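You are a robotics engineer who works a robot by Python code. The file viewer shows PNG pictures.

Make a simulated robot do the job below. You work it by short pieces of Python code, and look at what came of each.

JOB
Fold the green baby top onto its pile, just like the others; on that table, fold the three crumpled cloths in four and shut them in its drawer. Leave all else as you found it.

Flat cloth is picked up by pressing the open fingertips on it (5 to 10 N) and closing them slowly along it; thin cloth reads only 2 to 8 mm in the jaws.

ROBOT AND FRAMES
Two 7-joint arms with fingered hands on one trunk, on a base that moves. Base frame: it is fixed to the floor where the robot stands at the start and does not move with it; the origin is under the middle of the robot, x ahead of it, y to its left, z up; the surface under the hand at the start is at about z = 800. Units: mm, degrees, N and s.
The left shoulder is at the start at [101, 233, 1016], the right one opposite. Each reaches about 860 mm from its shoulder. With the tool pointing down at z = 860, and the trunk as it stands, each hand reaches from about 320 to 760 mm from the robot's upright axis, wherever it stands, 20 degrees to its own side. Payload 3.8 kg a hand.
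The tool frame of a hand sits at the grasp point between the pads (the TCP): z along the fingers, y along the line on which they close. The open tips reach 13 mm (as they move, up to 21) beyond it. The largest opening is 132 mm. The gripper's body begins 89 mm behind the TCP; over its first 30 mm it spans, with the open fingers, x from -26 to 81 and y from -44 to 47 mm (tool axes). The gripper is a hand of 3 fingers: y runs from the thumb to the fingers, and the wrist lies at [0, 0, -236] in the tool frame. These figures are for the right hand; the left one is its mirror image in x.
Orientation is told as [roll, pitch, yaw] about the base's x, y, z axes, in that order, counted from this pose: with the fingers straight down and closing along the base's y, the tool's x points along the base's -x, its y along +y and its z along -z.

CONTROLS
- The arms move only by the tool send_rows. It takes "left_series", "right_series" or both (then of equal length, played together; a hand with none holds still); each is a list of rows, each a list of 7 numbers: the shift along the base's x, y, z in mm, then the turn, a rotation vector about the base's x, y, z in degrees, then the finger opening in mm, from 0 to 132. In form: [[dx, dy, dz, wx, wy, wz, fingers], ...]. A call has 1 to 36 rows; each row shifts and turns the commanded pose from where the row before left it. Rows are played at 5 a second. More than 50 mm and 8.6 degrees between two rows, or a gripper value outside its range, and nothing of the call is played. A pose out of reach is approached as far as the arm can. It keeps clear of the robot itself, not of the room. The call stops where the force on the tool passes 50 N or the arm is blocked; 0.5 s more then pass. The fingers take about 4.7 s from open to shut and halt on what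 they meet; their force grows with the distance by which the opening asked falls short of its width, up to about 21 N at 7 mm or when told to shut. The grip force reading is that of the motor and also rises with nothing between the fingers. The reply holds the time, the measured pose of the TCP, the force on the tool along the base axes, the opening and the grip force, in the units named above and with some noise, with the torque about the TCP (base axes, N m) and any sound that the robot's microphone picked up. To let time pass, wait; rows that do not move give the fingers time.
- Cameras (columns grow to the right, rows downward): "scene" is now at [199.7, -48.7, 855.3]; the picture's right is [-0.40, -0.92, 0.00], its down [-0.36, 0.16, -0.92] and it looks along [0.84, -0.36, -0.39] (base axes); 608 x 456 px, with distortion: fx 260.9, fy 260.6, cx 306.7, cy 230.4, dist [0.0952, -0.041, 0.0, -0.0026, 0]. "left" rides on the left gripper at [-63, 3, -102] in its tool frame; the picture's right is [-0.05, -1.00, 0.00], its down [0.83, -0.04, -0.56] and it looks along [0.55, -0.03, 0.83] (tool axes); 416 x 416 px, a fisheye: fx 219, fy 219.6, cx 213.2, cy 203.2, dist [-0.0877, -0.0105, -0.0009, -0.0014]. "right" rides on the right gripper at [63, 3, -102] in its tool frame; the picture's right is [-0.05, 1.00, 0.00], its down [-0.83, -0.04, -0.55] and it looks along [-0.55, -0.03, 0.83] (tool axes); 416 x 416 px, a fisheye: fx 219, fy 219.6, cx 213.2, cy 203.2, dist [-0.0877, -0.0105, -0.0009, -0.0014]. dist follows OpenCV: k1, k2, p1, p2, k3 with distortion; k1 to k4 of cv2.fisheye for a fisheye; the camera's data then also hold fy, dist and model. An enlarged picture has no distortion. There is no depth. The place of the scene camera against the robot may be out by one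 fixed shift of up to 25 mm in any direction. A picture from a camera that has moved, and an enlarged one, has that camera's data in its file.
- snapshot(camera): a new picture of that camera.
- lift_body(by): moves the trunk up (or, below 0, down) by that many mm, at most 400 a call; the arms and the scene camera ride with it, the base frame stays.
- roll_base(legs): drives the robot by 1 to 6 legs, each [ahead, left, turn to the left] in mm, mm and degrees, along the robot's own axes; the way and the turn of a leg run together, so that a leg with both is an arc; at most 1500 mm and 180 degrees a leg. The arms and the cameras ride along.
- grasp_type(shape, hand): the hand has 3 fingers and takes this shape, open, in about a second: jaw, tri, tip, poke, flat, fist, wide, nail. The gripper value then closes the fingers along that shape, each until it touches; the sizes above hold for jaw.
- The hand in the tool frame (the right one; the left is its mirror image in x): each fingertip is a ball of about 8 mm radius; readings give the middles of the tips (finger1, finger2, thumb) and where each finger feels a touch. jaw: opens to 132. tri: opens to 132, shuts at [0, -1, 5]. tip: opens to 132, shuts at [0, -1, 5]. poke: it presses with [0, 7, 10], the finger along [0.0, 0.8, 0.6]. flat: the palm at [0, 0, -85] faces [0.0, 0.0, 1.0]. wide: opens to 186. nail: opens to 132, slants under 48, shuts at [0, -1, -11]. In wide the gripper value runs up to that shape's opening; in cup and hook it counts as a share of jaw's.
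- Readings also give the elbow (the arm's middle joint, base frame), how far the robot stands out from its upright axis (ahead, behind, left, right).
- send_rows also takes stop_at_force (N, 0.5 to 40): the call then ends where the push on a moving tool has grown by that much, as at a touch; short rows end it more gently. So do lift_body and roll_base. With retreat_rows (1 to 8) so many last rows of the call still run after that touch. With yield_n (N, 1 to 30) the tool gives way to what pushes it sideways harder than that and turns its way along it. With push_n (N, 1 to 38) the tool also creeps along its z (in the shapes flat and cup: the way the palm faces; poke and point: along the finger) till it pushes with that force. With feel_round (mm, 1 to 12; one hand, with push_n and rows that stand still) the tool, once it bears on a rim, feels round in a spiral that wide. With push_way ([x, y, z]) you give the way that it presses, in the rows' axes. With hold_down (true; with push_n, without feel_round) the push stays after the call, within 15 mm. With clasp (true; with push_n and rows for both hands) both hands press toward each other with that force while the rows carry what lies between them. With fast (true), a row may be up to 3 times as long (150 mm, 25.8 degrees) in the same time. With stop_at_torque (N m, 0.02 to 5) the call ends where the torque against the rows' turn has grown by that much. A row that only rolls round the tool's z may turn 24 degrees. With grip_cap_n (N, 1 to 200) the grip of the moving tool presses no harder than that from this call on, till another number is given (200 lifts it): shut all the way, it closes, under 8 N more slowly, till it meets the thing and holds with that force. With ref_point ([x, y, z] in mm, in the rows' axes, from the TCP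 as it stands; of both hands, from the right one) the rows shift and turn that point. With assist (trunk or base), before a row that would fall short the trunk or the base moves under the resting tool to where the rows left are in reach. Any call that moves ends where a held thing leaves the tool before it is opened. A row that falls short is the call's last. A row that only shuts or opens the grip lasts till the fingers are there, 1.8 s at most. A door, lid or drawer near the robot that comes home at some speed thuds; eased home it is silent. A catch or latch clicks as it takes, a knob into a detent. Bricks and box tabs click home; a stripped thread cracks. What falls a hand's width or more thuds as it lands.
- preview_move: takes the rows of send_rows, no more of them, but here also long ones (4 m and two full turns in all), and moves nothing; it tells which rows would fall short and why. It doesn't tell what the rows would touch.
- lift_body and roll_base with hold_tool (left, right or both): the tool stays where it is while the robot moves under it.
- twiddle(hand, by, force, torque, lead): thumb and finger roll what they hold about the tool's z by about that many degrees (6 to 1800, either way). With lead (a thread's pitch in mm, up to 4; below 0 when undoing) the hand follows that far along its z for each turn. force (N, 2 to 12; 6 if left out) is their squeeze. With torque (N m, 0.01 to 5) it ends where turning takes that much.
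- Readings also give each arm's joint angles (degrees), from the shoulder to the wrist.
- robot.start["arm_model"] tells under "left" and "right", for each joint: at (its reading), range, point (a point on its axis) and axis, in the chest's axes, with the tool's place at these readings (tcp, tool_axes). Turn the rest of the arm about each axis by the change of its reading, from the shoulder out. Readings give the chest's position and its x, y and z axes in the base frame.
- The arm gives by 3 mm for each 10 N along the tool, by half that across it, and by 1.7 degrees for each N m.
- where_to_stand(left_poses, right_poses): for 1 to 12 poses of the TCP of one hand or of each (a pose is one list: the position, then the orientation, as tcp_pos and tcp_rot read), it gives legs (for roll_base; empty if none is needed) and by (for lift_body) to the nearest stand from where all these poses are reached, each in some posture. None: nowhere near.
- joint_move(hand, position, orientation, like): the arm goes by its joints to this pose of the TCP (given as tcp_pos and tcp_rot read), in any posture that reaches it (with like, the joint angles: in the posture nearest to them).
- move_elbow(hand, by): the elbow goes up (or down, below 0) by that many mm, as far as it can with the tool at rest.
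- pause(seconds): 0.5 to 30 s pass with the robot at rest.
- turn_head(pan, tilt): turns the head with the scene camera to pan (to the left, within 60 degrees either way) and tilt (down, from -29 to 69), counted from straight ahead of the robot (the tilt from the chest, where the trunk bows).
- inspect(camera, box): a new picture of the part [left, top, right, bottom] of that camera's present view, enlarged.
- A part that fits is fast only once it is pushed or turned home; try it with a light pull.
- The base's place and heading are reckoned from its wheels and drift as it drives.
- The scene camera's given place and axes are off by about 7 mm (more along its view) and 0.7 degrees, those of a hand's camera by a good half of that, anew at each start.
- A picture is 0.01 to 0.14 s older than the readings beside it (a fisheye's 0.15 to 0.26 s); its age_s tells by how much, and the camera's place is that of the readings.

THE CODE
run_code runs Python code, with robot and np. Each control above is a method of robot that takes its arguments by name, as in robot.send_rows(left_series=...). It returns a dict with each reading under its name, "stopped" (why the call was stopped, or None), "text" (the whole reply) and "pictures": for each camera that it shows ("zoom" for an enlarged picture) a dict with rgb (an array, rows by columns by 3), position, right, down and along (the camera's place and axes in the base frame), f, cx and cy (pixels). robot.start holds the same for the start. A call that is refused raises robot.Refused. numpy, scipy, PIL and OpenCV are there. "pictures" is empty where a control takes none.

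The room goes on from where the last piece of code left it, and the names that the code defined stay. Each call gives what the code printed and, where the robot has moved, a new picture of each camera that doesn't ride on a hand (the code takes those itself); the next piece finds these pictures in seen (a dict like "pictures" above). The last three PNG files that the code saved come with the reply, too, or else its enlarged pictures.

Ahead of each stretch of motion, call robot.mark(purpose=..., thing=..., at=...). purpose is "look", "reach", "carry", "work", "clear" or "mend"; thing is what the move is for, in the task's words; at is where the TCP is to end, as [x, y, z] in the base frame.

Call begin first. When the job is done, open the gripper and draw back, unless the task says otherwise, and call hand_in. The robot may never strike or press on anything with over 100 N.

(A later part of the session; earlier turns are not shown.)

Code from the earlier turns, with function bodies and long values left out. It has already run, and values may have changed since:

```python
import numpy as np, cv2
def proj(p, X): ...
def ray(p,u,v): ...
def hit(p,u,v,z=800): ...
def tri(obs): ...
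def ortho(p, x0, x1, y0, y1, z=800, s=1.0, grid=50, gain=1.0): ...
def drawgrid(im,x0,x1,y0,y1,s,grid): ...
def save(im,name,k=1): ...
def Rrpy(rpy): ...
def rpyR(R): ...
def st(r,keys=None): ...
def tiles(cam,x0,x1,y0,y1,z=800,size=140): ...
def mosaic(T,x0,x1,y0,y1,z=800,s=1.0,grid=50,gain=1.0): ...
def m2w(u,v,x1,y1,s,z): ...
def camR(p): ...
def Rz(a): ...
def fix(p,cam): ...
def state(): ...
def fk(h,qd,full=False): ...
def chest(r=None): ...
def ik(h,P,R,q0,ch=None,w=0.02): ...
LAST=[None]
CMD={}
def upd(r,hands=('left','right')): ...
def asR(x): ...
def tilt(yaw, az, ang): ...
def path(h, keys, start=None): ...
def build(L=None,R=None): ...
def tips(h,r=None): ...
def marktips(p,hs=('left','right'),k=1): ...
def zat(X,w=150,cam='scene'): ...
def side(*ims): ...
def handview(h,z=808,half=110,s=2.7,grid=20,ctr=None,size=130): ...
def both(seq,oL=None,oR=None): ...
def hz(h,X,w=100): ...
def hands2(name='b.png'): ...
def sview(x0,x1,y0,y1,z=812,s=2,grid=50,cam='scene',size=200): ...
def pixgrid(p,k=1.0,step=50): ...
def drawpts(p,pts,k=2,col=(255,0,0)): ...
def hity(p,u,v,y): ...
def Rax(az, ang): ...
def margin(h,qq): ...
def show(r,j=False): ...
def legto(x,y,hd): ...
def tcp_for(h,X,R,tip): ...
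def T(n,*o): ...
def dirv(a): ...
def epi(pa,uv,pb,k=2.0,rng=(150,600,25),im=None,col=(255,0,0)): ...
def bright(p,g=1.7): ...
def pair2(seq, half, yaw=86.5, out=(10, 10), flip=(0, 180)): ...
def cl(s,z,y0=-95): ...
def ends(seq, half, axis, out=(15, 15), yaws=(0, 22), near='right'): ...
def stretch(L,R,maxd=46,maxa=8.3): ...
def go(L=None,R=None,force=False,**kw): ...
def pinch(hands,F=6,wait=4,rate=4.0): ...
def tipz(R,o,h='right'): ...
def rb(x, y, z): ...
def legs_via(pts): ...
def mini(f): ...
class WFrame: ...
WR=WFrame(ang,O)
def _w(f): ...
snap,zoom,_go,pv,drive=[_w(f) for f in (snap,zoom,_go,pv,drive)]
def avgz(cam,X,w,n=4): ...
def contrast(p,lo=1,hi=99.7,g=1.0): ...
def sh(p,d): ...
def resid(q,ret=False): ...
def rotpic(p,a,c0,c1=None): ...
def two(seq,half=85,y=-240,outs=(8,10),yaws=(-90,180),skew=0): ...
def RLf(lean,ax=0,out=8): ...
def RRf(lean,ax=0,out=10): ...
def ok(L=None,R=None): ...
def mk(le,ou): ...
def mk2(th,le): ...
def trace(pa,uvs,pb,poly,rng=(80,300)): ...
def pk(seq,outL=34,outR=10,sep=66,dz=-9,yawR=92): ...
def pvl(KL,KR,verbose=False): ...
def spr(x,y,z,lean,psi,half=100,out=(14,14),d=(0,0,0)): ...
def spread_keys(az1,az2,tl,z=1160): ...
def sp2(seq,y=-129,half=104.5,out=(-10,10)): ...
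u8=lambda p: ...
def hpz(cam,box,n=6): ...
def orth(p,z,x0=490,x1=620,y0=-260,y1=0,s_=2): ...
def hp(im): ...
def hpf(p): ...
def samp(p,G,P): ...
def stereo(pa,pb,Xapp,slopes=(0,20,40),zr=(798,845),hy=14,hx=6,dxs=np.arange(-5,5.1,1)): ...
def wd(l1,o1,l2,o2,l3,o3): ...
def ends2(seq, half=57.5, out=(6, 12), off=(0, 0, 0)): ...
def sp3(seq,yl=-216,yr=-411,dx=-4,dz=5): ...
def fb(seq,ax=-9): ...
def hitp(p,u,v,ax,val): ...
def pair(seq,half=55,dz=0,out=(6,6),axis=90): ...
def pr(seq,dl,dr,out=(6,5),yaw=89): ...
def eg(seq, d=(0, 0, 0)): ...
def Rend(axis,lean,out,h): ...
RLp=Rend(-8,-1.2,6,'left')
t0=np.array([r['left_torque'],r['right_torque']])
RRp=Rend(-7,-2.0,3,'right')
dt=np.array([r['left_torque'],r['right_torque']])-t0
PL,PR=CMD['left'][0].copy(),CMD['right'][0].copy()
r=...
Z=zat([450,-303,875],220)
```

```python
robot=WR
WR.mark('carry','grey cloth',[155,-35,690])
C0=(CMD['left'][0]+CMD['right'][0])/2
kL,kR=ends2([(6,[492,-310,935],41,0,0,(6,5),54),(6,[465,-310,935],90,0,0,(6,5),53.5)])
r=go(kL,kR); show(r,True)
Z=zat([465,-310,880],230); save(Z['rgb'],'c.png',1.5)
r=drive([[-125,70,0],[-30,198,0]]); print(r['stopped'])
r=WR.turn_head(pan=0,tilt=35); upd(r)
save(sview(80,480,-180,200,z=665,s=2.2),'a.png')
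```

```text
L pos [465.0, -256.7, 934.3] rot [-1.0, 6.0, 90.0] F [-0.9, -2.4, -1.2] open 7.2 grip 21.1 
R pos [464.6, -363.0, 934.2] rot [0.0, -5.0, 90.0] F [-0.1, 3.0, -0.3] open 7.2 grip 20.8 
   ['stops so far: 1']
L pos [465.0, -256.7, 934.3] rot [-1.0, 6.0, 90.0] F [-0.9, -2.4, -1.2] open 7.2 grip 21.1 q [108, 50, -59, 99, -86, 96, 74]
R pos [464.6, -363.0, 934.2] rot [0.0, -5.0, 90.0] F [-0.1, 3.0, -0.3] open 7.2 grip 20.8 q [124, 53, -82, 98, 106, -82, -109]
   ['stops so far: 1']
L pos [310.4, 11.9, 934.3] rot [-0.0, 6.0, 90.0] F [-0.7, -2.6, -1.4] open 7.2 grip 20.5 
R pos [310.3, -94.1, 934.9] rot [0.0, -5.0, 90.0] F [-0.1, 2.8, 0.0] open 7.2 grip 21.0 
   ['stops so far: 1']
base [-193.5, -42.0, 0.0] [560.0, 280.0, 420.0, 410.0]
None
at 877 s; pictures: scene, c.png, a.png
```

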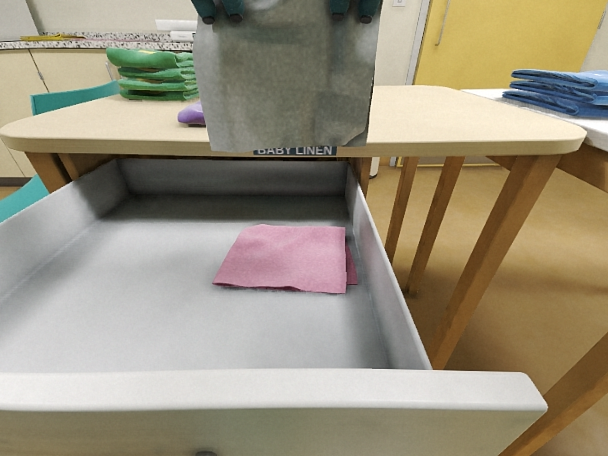

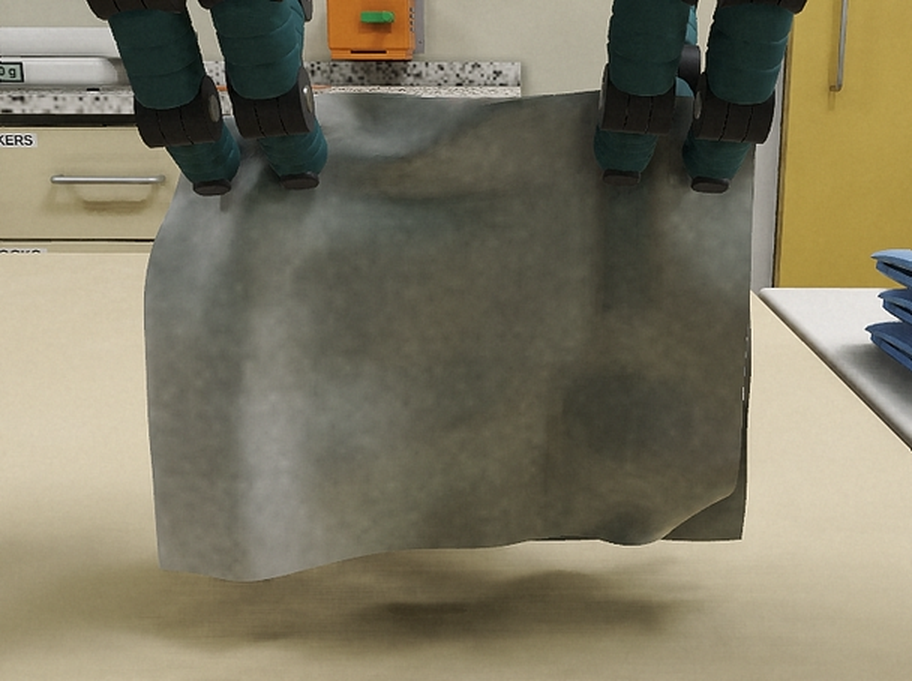

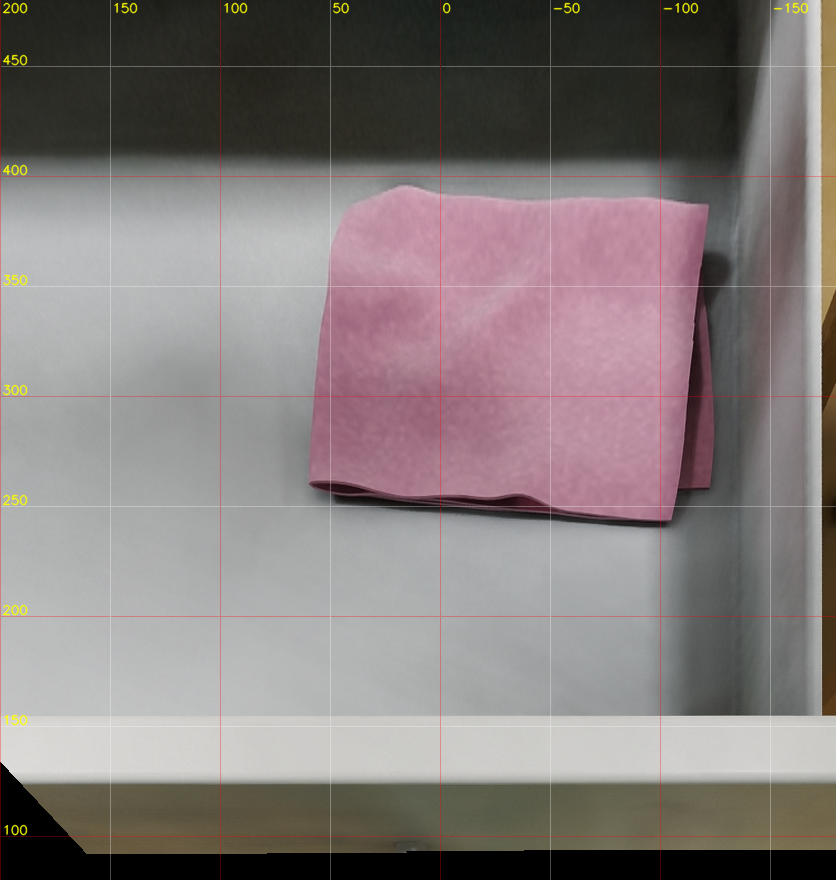

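```python
robot=WR
s=snap('scene'); print('panel inner top',hit(s,300,372,777).round(0),'outer',hit(s,300,409,777).round(0))
dl=np.array([0,52,0.]); dr=np.array([0,-52,0.])
seq2=[(5,[305,-36,800],24,0),(3,[272,-36,772],26,0),(3,[235,-36,750],24,0),(3,[200,-36,724],15,0),(3,[175,-36,703],5,0),(3,[161,-36,690],-3,0),(1,[161,-36,690],-3,0)]
seq3=[(4,[161,-36,689],-5,24),(4,[130,-36,700],-26,24),(3,[155,-36,755],-24,26),(3,[200,-30,835],-10,28)]
kL,kR=pr(seq2+seq3,dl,dr,yaw=90); print(pvl([k[1:] for k in kL],[k[1:] for k in kR]))
kL,kR=pr(seq2,dl,dr,yaw=90); r=go(kL,kR); show(r,True)
s=snap('scene'); save(s['rgb'],'a.png',2); hands2()
```

```text
panel inner top [ 93. -56. 777.] outer [ 78. -56. 777.]
every row is in reach
L pos [161.2, 15.5, 690.9] rot [3.0, 6.0, 90.0] F [-0.8, -1.4, -1.1] open 5.5 grip 20.6 
R pos [161.2, -88.9, 689.6] rot [3.0, -5.0, 90.0] F [0.4, 2.2, 0.3] open 7.2 grip 21.0 
   ['stops so far: 1']
L pos [161.2, 15.5, 690.9] rot [3.0, 6.0, 90.0] F [-0.8, -1.4, -1.1] open 5.5 grip 20.6 q [81, 47, -76, 121, -115, 80, 92]
R pos [161.2, -88.9, 689.6] rot [3.0, -5.0, 90.0] F [0.4, 2.2, 0.3] open 7.2 grip 21.0 q [101, 46, -98, 120, 72, -63, -80]
   ['stops so far: 1']
at 882 s; pictures: scene, a.png, b.png
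```

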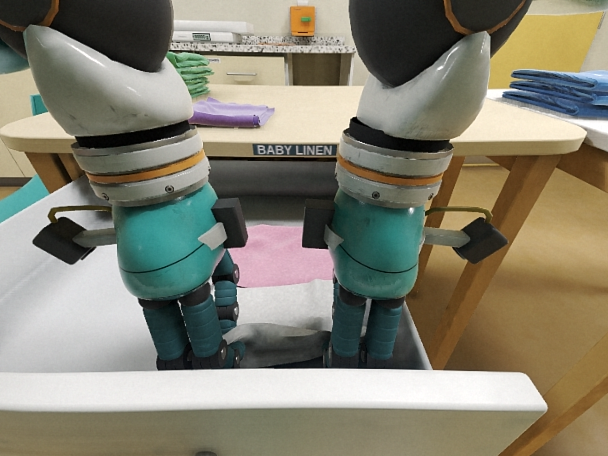

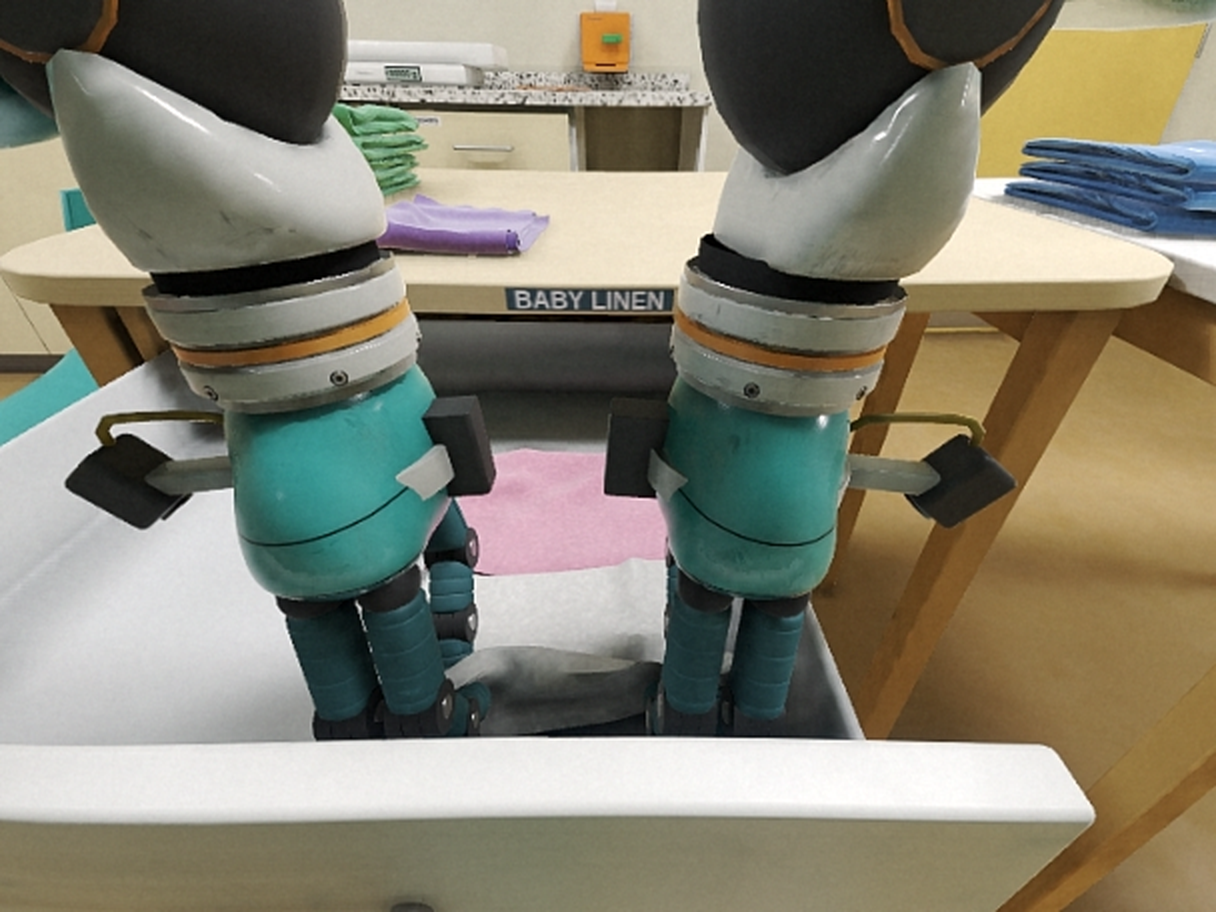

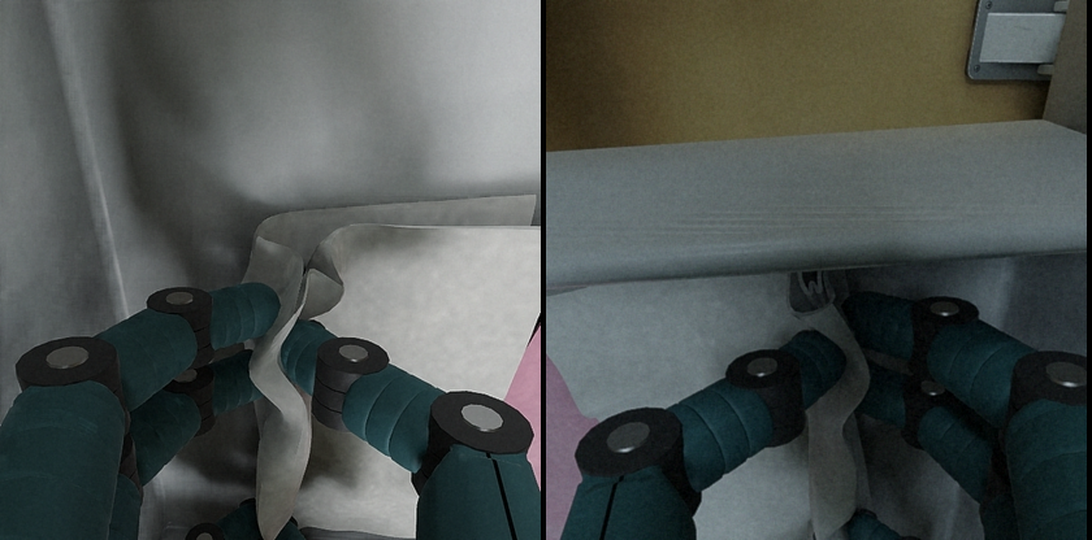

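```python
robot=WR
WR.mark('clear','grey cloth',[200,-30,835])
kL,kR=pr(seq3,dl,dr,yaw=90); r=go(kL,kR); show(r,True)
hands2()
save(side(sview(80,420,-160,120,z=668,s=2.6,cam='left'),np.clip(np.asarray(sview(80,420,-160,120,z=668,s=2.6,cam='right'))*1.4,0,255).astype(np.uint8)),'a.png')
```

```text
L pos [199.7, 23.0, 833.7] rot [10.0, 6.0, 91.0] F [-1.4, 0.4, -1.1] open 27.2 grip 0.1 
R pos [199.7, -82.9, 835.1] rot [10.0, -5.0, 89.0] F [0.1, 0.1, 0.1] open 27.7 grip 0.1 
   ['stops so far: 1']
L pos [199.7, 23.0, 833.7] rot [10.0, 6.0, 91.0] F [-1.4, 0.4, -1.1] open 27.2 grip 0.1 q [95, 52, -63, 116, -86, 90, 85]
R pos [199.7, -82.9, 835.1] rot [10.0, -5.0, 89.0] F [0.1, 0.1, 0.1] open 27.7 grip 0.1 q [115, 52, -86, 114, 103, -74, -95]
   ['stops so far: 1']
at 885 s; pictures: scene, b.png, a.png
```

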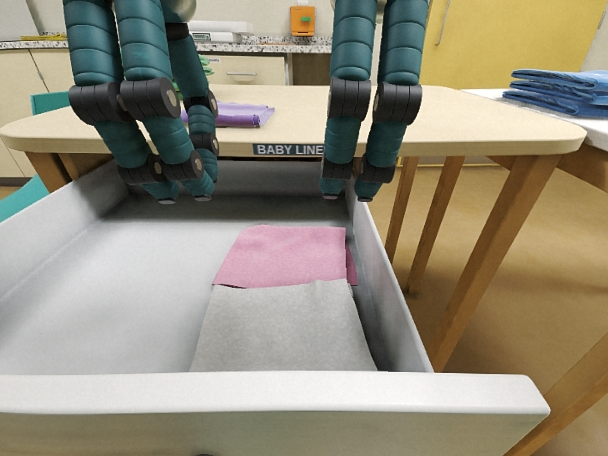

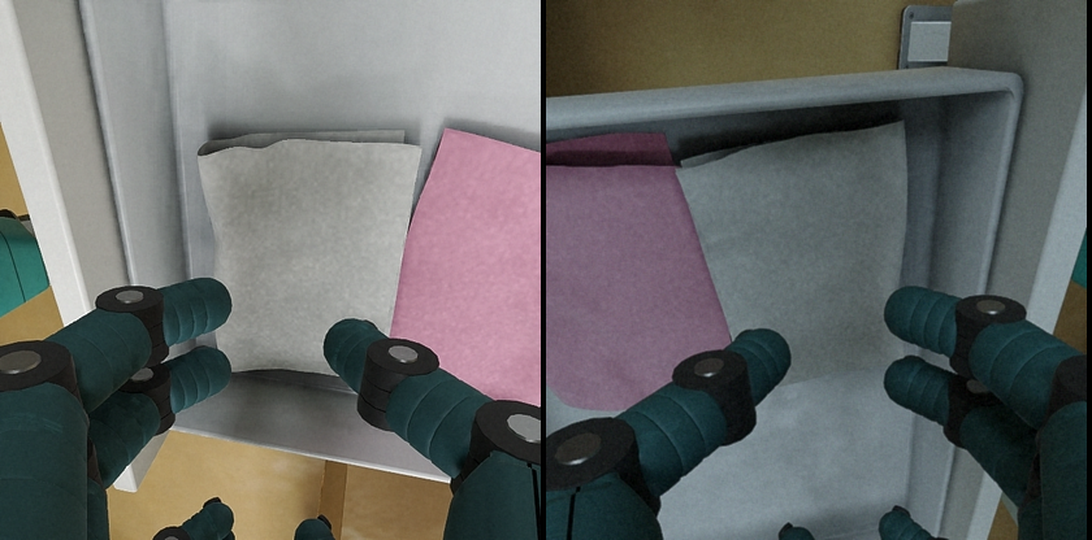

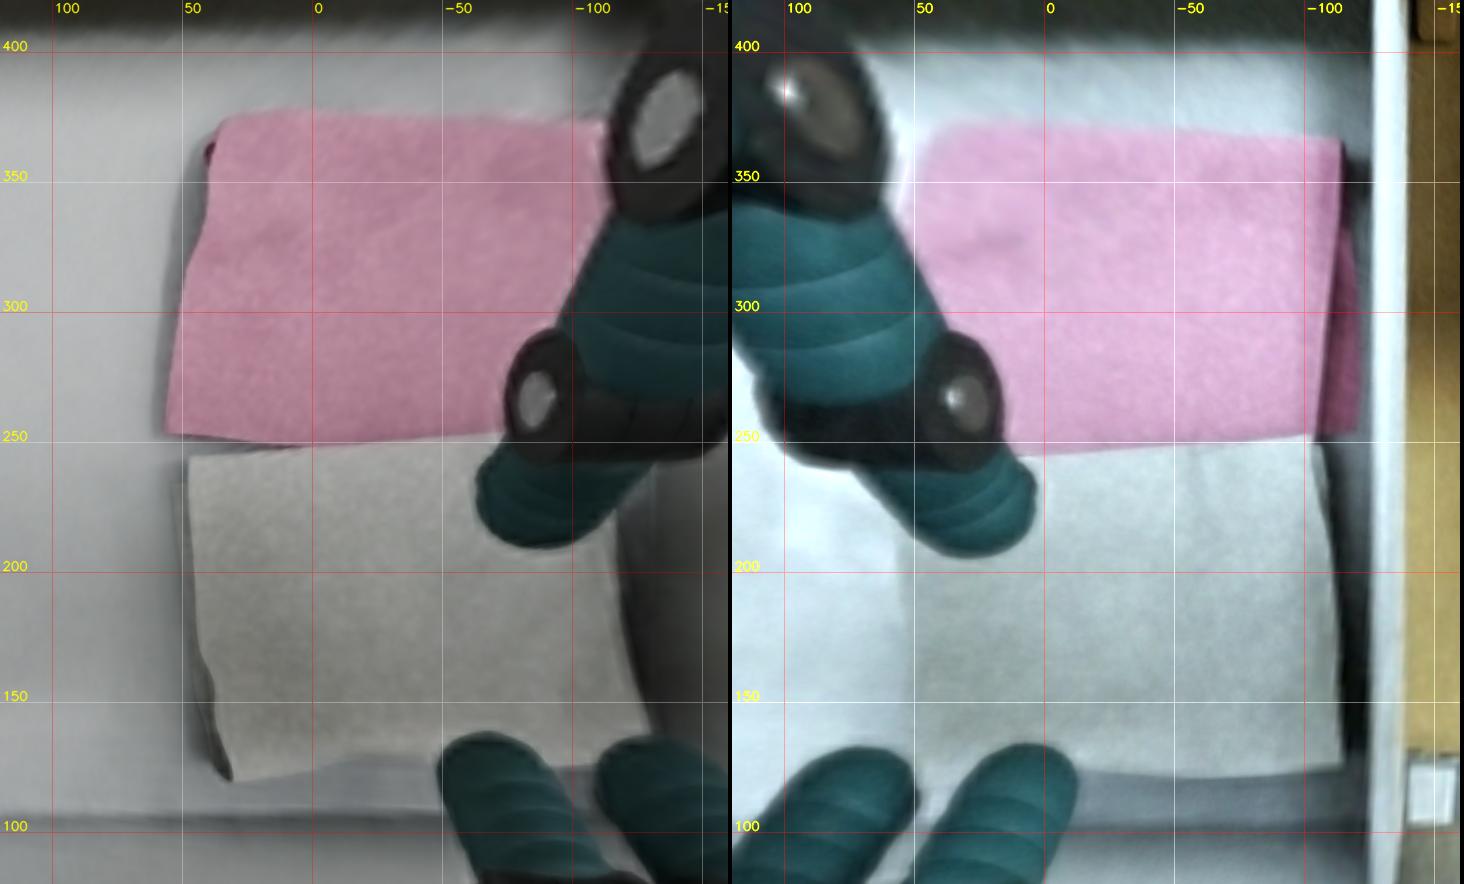

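```python
robot=WR
WR.mark('reach','purple cloth',[480,88,815])
bx,by,bh=LAST[0]['robot x, y, heading']; d=np.array([bx+135,by-140,0])
kL,kR=pr([(7,np.array([490,88,885])+d,0,30)],dl,dr,yaw=90); r=go(kL,kR)
r=WR.turn_head(pan=-5,tilt=12); upd(r)
r=drive([legto(-135,140,0)]); print(r['stopped'])
a=handview('left',z=812,half=130,s=3.2,ctr=[540,90]); b=handview('right',z=812,half=130,s=3.2,ctr=[540,90])
save(side(a,np.clip(np.asarray(b)*1.5,0,255).astype(np.uint8)),'a.png')
Z=avgz('scene',[500,88,815],170,2); save(u8(Z),'b.png',1.7)
```

```text
L pos [432.0, -41.5, 885.6] rot [0.0, 6.0, 90.0] F [-0.8, 0.5, -1.0] open 28.3 grip 0.1 
R pos [432.3, -145.5, 884.5] rot [0.0, -5.0, 90.0] F [0.7, 0.4, 0.1] open 29.4 grip 0.1 
   ['stops so far: 1']
L pos [489.1, 140.7, 885.8] rot [-0.0, 6.0, 90.0] F [-1.2, 0.4, -0.7] open 28.3 grip 0.0 
R pos [489.6, 36.5, 884.9] rot [-0.0, -5.0, 90.0] F [0.0, 0.0, 0.3] open 29.4 grip 0.1 
   ['stops so far: 1']
base [-134.5, 140.3, 0.1] [690.0, 280.0, 310.0, 390.0]
None
at 891 s; pictures: scene, a.png, b.png
```

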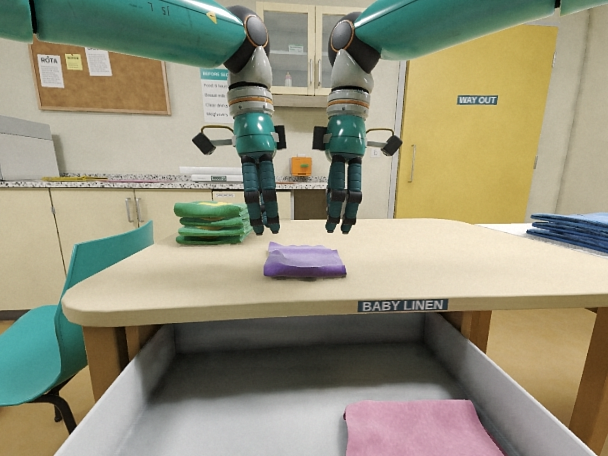

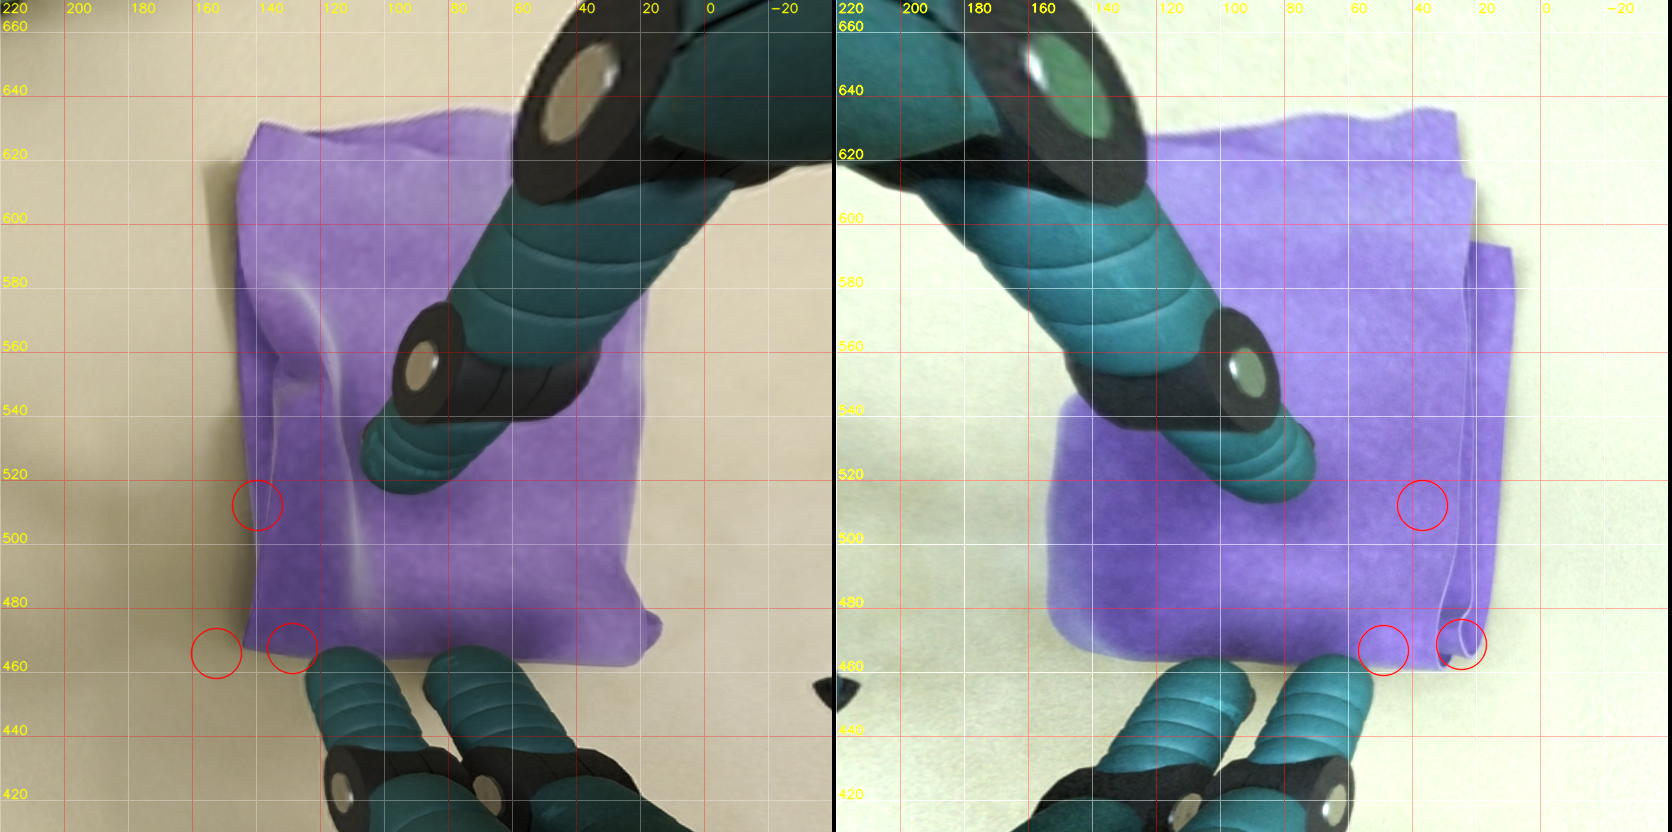

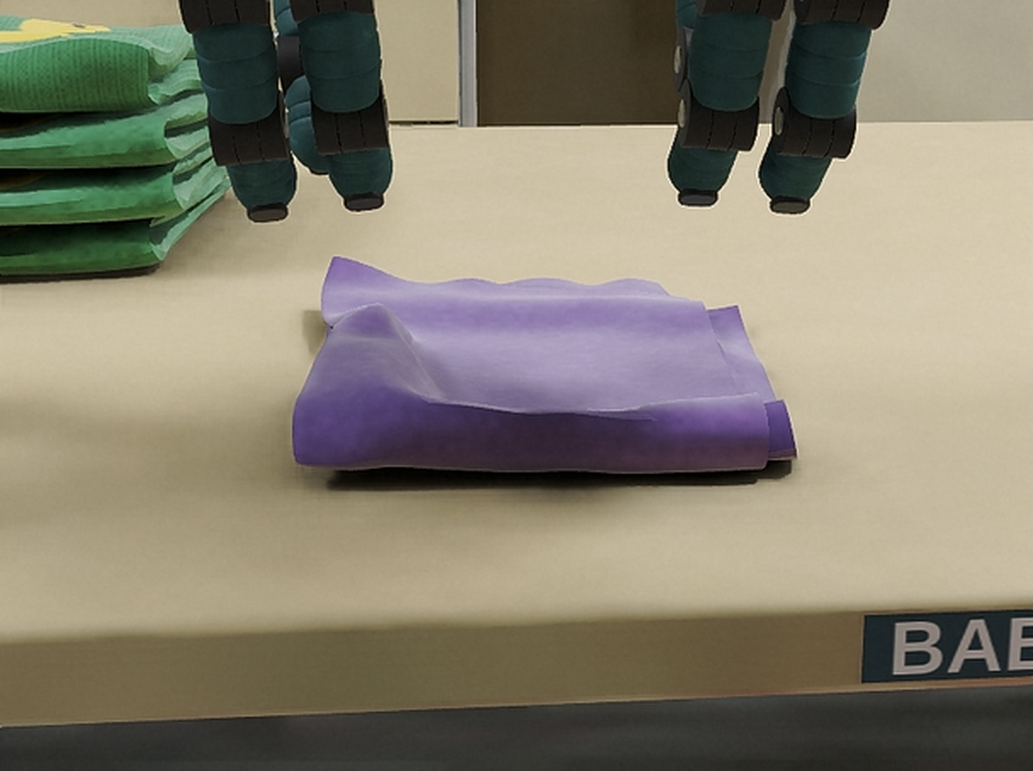

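```python
robot=WR
RLp=Rax(0,2)@Rax(-90,11)@asR(91); RRp=Rax(0,2)@Rax(90,11)@asR(91)
KL=[(4,[476,120,840],RLp,30),(3,[476,120,822],RLp,30)]; KR=[(4,[474,47,840],RRp,30),(3,[474,47,821],RRp,30)]
print(ok(KL+[(2,[476,120,811],None,30)],KR+[(2,[474,47,811],None,30)]))
r=go(KL,KR); t0=np.array([r['left_torque'],r['right_torque']])
WR.mark('work','purple cloth',[475,84,815])
r=go([(7,None,None,None)],[(7,None,None,None)],push_n=6,push_way=[0,0,-1]); print(np.array([r['left_torque'],r['right_torque']])-t0)
hands2(); Z=zat([475,85,820],130); save(Z['rgb'],'a.png',1.6)
```

```text
(True, 'every row is in reach')
L pos [476.8, 121.0, 821.9] rot [-2.0, 11.0, 91.0] F [-0.4, 0.8, -0.6] open 28.3 grip 0.1 
R pos [475.1, 47.3, 820.5] rot [-2.0, -11.0, 91.0] F [0.1, 0.5, 0.5] open 29.4 grip 0.1 
   ['stops so far: 1']
L pos [476.0, 120.6, 818.0] rot [-2.0, 11.0, 91.0] F [-1.0, 1.6, 5.8] open 29.1 grip 0.0 
R pos [474.5, 48.2, 817.4] rot [-2.0, -11.0, 91.0] F [-0.7, -0.3, 6.7] open 30.6 grip 0.1 
   ['left_touch: [[-15.9, 20.0, 13.8], -, -]', 'right_touch: [[15.9, 21.8, 14.1], -, -]', 'stops so far: 1']
[[ 0.16  0.1  -0.02]
 [-0.08  0.14  0.  ]]
at 895 s; pictures: scene, b.png, a.png
```

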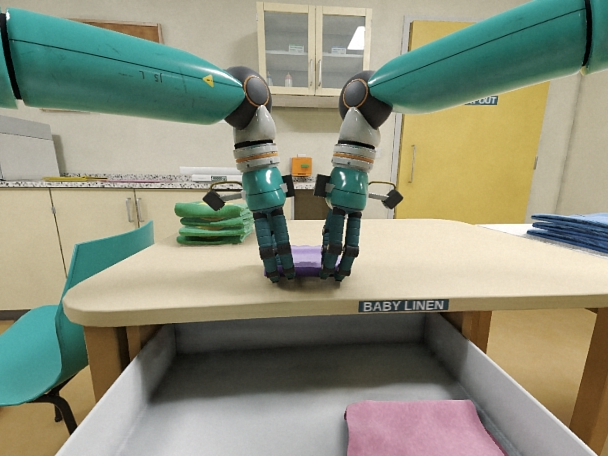

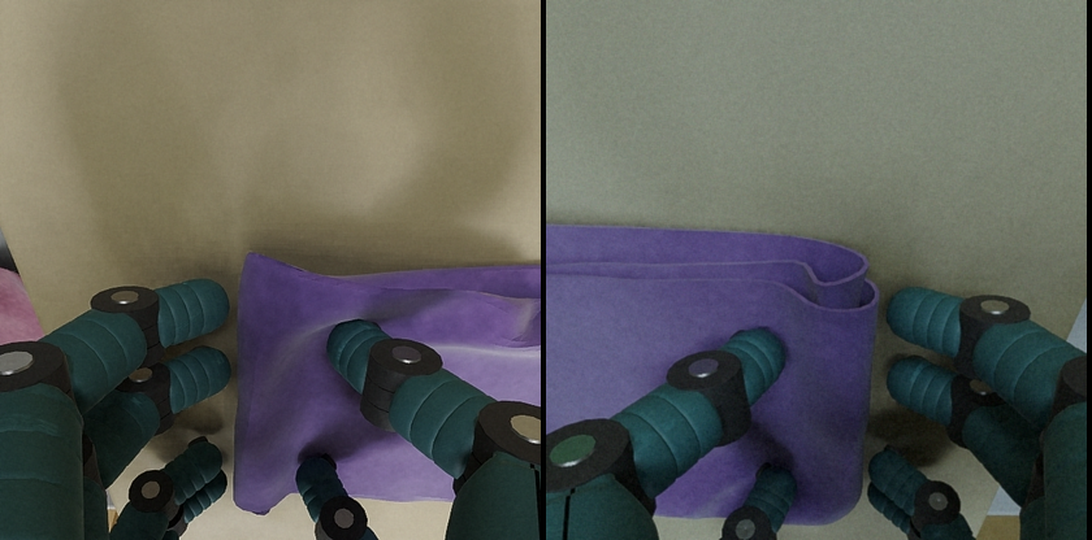

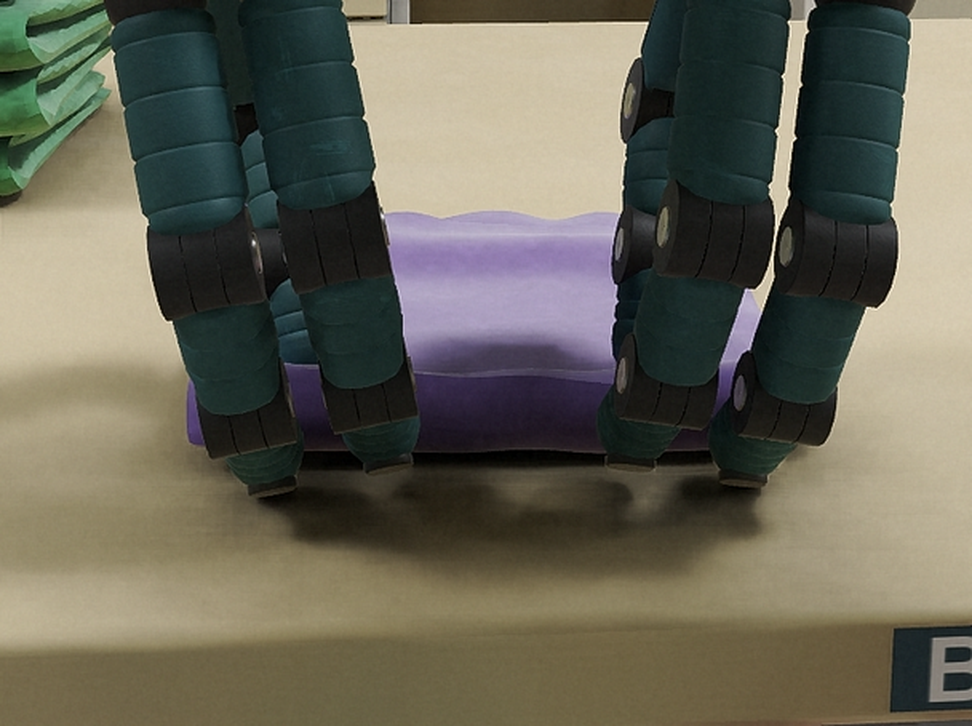

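```python
robot=WR
robot=WR
print(LAST[0]['text'])
print(list(LAST[0].keys()))
hands2('b.png')
save(sview(420,680,-40,200,z=808,s=3),'a.png',1)
```

```text
clock: 894.7
left_tcp_pos: [825.5, -427.0, 818.0]
left_tcp_rot: [-1.9, 10.9, -96.8]
left_wrist_force: [0.8, -1.7, 5.8]
left_mean force: [1.08, -1.18, 4.33]
left_torque: [0.01, -0.01, 0.0]
left_opening: 29.1
left_finger_force: 0.0
left_shape: jaw
left_fingertips: [[-12.3, 21.6, 4.9], [11.8, 21.8, 4.9], [0.6, -23.0, 4.3]]
left_touch: [[-15.9, 20.0, 13.8], -, -]
left_joint angles: [104.3, 29.6, -66.1, 63.1, -95.4, 81.6, 55.1]
left_elbow: [991.9, -721.0, 1046.9]
right_tcp_pos: [836.4, -355.4, 817.4]
right_tcp_rot: [-1.9, -10.6, -96.0]
right_wrist_force: [0.7, 0.2, 6.7]
right_mean force: [0.31, -0.19, 4.47]
right_torque: [0.17, -0.2, 0.01]
right_opening: 30.6
right_finger_force: 0.1
right_shape: jaw
right_fingertips: [[12.2, 21.2, 5.2], [-12.0, 22.9, 5.5], [0.2, -24.5, 3.8]]
right_touch: [[15.9, 21.8, 14.1], -, -]
right_joint angles: [108.2, 48.9, -81.9, 75.7, 99.3, -72.0, -132.2]
right_elbow: [1082.8, -133.0, 1093.1]
left joints allow a turn about the tool's z of: [220.0, -120.0]
right joints allow a turn about the tool's z of: [310.0, -40.0]
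trunk travel left (down, up): [-386.0, 96.0]
robot x, y, heading: [1428.0, -526.1, 172.7]
stands out: [670.0, 280.0, 320.0, 420.0]
chest position: [1388.7, -520.4, 1085.3]
chest axes: [[-0.8949, 0.1143, -0.4315], [-0.1266, -0.992, -0.0002], [-0.428, 0.0545, 0.9021]]
head pan, tilt: [-4.9, 12.1]
stops so far: 1
['stopped', 'text', 'clock', 'left_tcp_pos', 'left_tcp_rot', 'left_wrist_force', 'left_mean force', 'left_torque', 'left_opening', 'left_finger_force', 'left_shape', 'left_fingertips', 'left_touch', 'left_joint angles', 'left_elbow', 'right_tcp_pos', 'right_tcp_rot', 'right_wrist_force', 'right_mean force', 'right_torque', 'right_opening', 'right_finger_force', 'right_shape', 'right_fingertips', 'right_touch', 'right_joint angles', 'right_elbow', "left joints allow a turn about the tool's z of", "right joints allow a turn about the tool's z of", 'trunk travel left (down, up)', 'robot x, y, heading', 'stands out', 'chest position', 'chest axes', 'head pan, tilt', 'stops so far', 'pictures']
at 895 s; pictures: b.png, a.png
```

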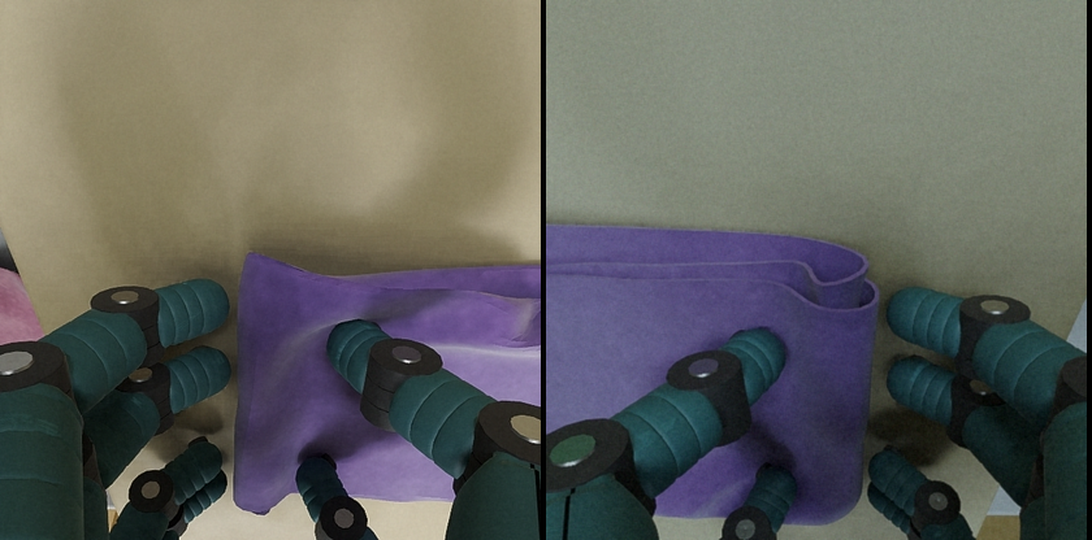

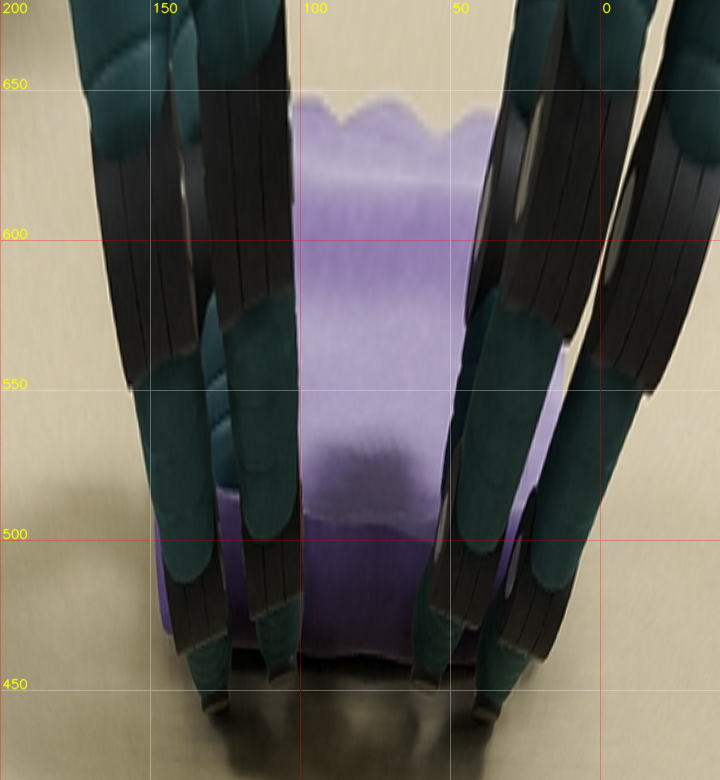

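```python
robot=WR
WR.mark(purpose='work',thing='purple cloth',at=[476,120,818])
RL=Rax(0,-1.5)@Rax(-90,11)@asR(91); RR=Rax(0,-2)@Rax(90,11)@asR(91)
r=go([(2,None,RL,None),(3,None,None,None)],[(2,None,RR,None),(3,None,None,None)],push_n=6,push_way=[0,0,-1])
show(r)
for h in ('left','right'): print(r[h+'_torque'],r[h+'_touch'])
hands2('b.png')
```

```text
L pos [477.3, 120.5, 818.0] rot [1.0, 11.0, 91.0] F [-0.6, 1.8, 6.1] open 28.7 grip 0.1 
R pos [475.2, 48.3, 817.1] rot [1.0, -11.0, 91.0] F [1.6, -1.4, 6.8] open 28.7 grip 0.1 
   ['right_touch: [[15.7, 23.0, 14.8], -, -]', 'stops so far: 1']
L pos [477.3, 120.5, 818.0] rot [1.0, 11.0, 91.0] F [-0.6, 1.8, 6.1] open 28.7 grip 0.1 
R pos [475.2, 48.3, 817.1] rot [1.0, -11.0, 91.0] F [1.6, -1.4, 6.8] open 28.7 grip 0.1 
   ['right_touch: [[15.7, 23.0, 14.8], -, -]', 'stops so far: 1']
Traceback (most recent call last):
  File "code316", line 6, in <module>
    for h in ('left','right'): print(r[h+'_torque'],r[h+'_touch'])
                                                    ~^^^^^^^^^^^^
KeyError: 'left_touch'
at 896 s; pictures: scene
```

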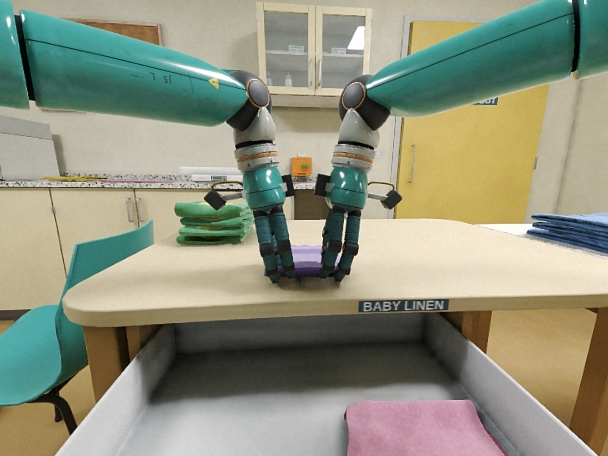

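```python
robot=WR
r=LAST[0]
for h in ('left','right'): print(r[h+'_torque'],r.get(h+'_touch'))
hands2('b.png')
```

```text
[-0.1, -0.3, 0.06] None
[-0.07, -0.05, 0.0] [[15.7, 23.0, 14.8], None, None]
at 896 s; pictures: b.png
```

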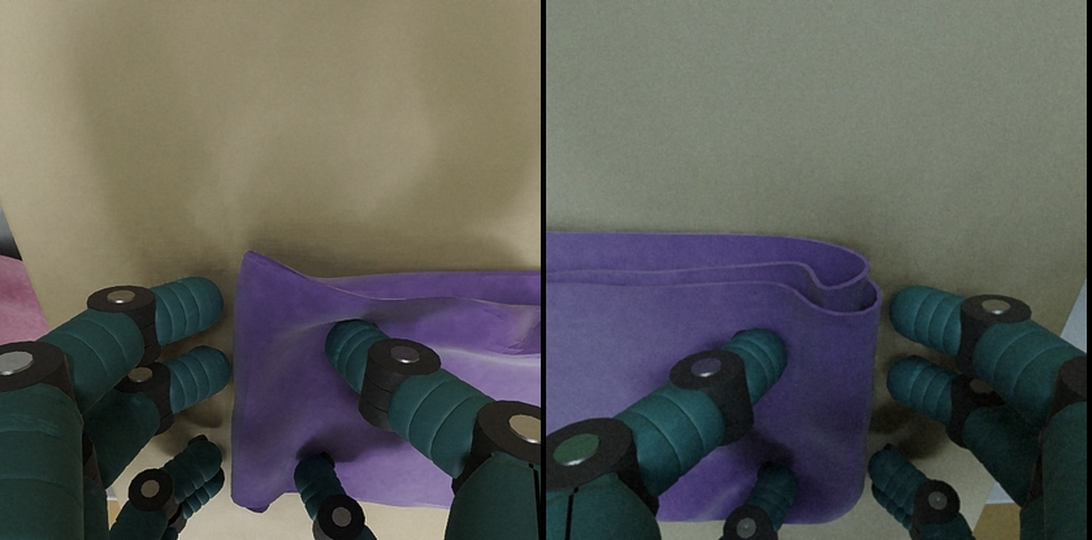

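```python
robot=WR
r=pinch(['left','right'],F=6,wait=1)
hands2('b.png')
```

```text
L pos [476.0, 119.3, 815.6] rot [2.0, 11.0, 91.0] F [-0.3, 0.2, 5.8] open 9.9 grip 21.2 
R pos [473.8, 49.0, 814.8] rot [1.0, -11.0, 91.0] F [-0.3, 1.0, 7.4] open 10.1 grip 21.5 
   ['right_touch: [[15.9, 7.0, 12.1], -, -]', 'stops so far: 1']
at 900 s; pictures: scene, b.png
```

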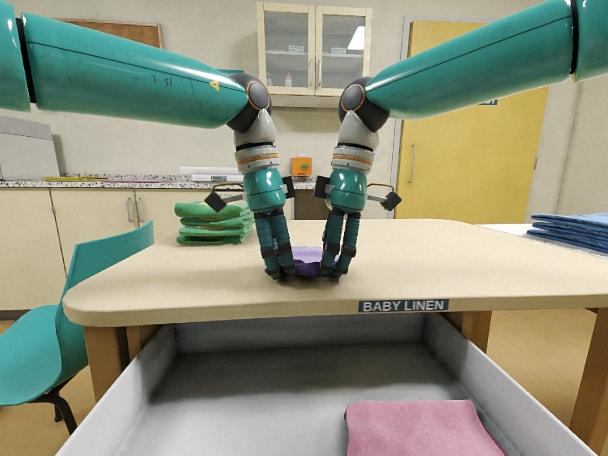

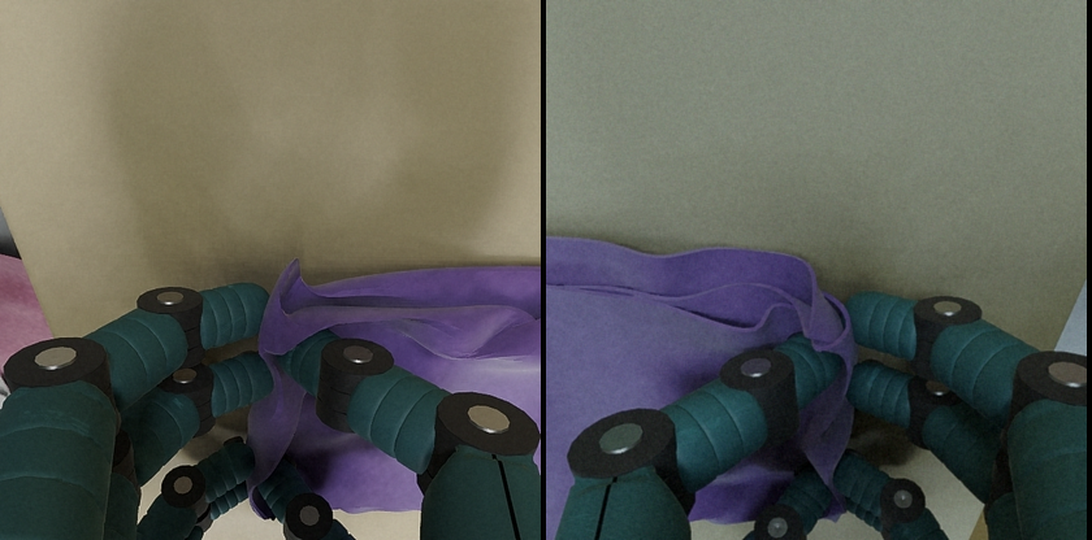

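```python
robot=WR
dl=np.array([1.0,35.3,0.3]); dr=-dl
C0=(CMD['left'][0]+CMD['right'][0])/2; print(C0,CMD['left'][0]-C0)
seq=[(3,(476,84,840),0,0),(4,(478,88,900),0,0),(5,(455,105,985),-5,0)]
kL,kR=pr(seq,dl,dr,out=(11,11),yaw=91)
print(ok(kL,kR))
WR.mark(purpose='carry',thing='purple cloth',at=[456,140,985])
r=go(kL,kR)
hands2('b.png')
```

```text
[474.9   84.15 815.2 ] [ 1.1  35.15  0.4 ]
(True, 'every row is in reach')
L pos [456.5, 141.2, 982.0] rot [5.0, 11.0, 92.0] F [-0.9, -2.4, -1.1] open 8.0 grip 21.1 
R pos [454.5, 68.9, 981.8] rot [5.0, -11.0, 90.0] F [0.4, 4.0, 0.3] open 6.3 grip 20.8 
   ['stops so far: 1']
at 904 s; pictures: scene, b.png
```

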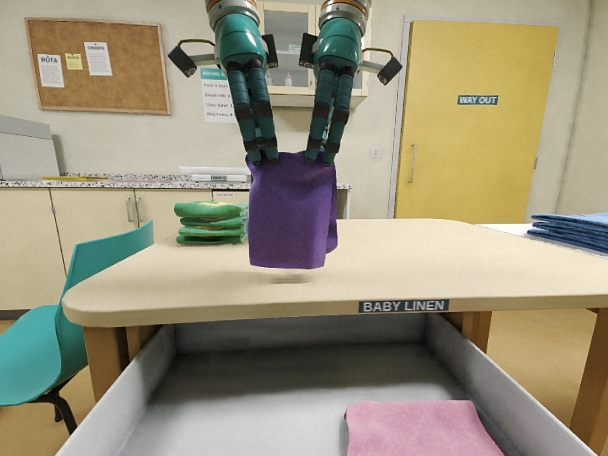

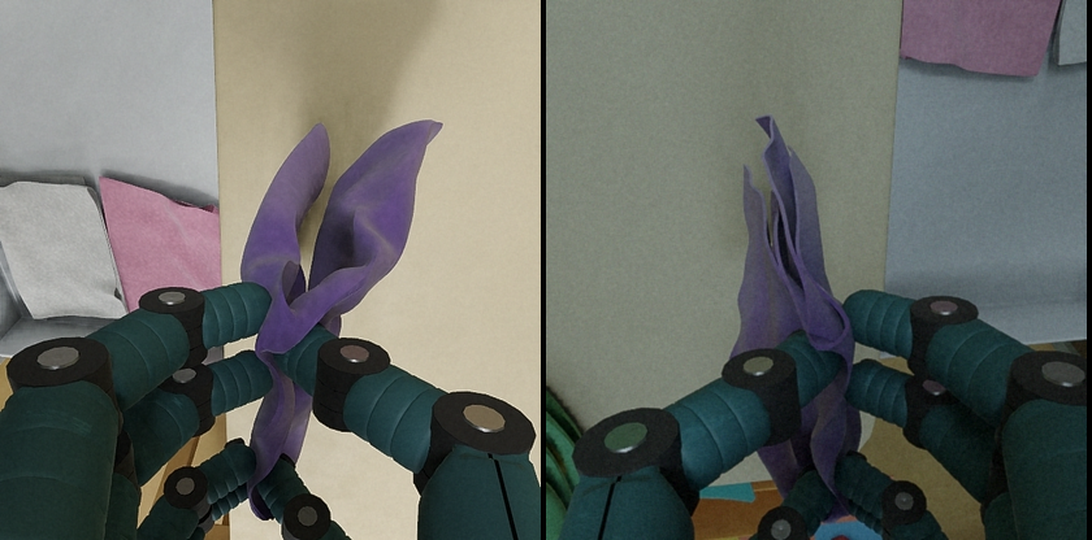

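```python
robot=WR
p=zoom('scene',[220,130,370,290]); save(p['rgb'],'a.png',1.6)
pl=zoom('left',[110,70,310,270]); pr_=zoom('right',[110,70,310,270])
print(p['rgb'].shape,pl['rgb'].shape)
save(side(pixgrid(pl),pixgrid(pr_)) if False else side(pl,pr_),'b.png',1.3)
PS=p;PL=pl;PR=pr_
```

```text
(454, 608, 3) (416, 416, 3)
at 904 s; pictures: a.png, b.png
```

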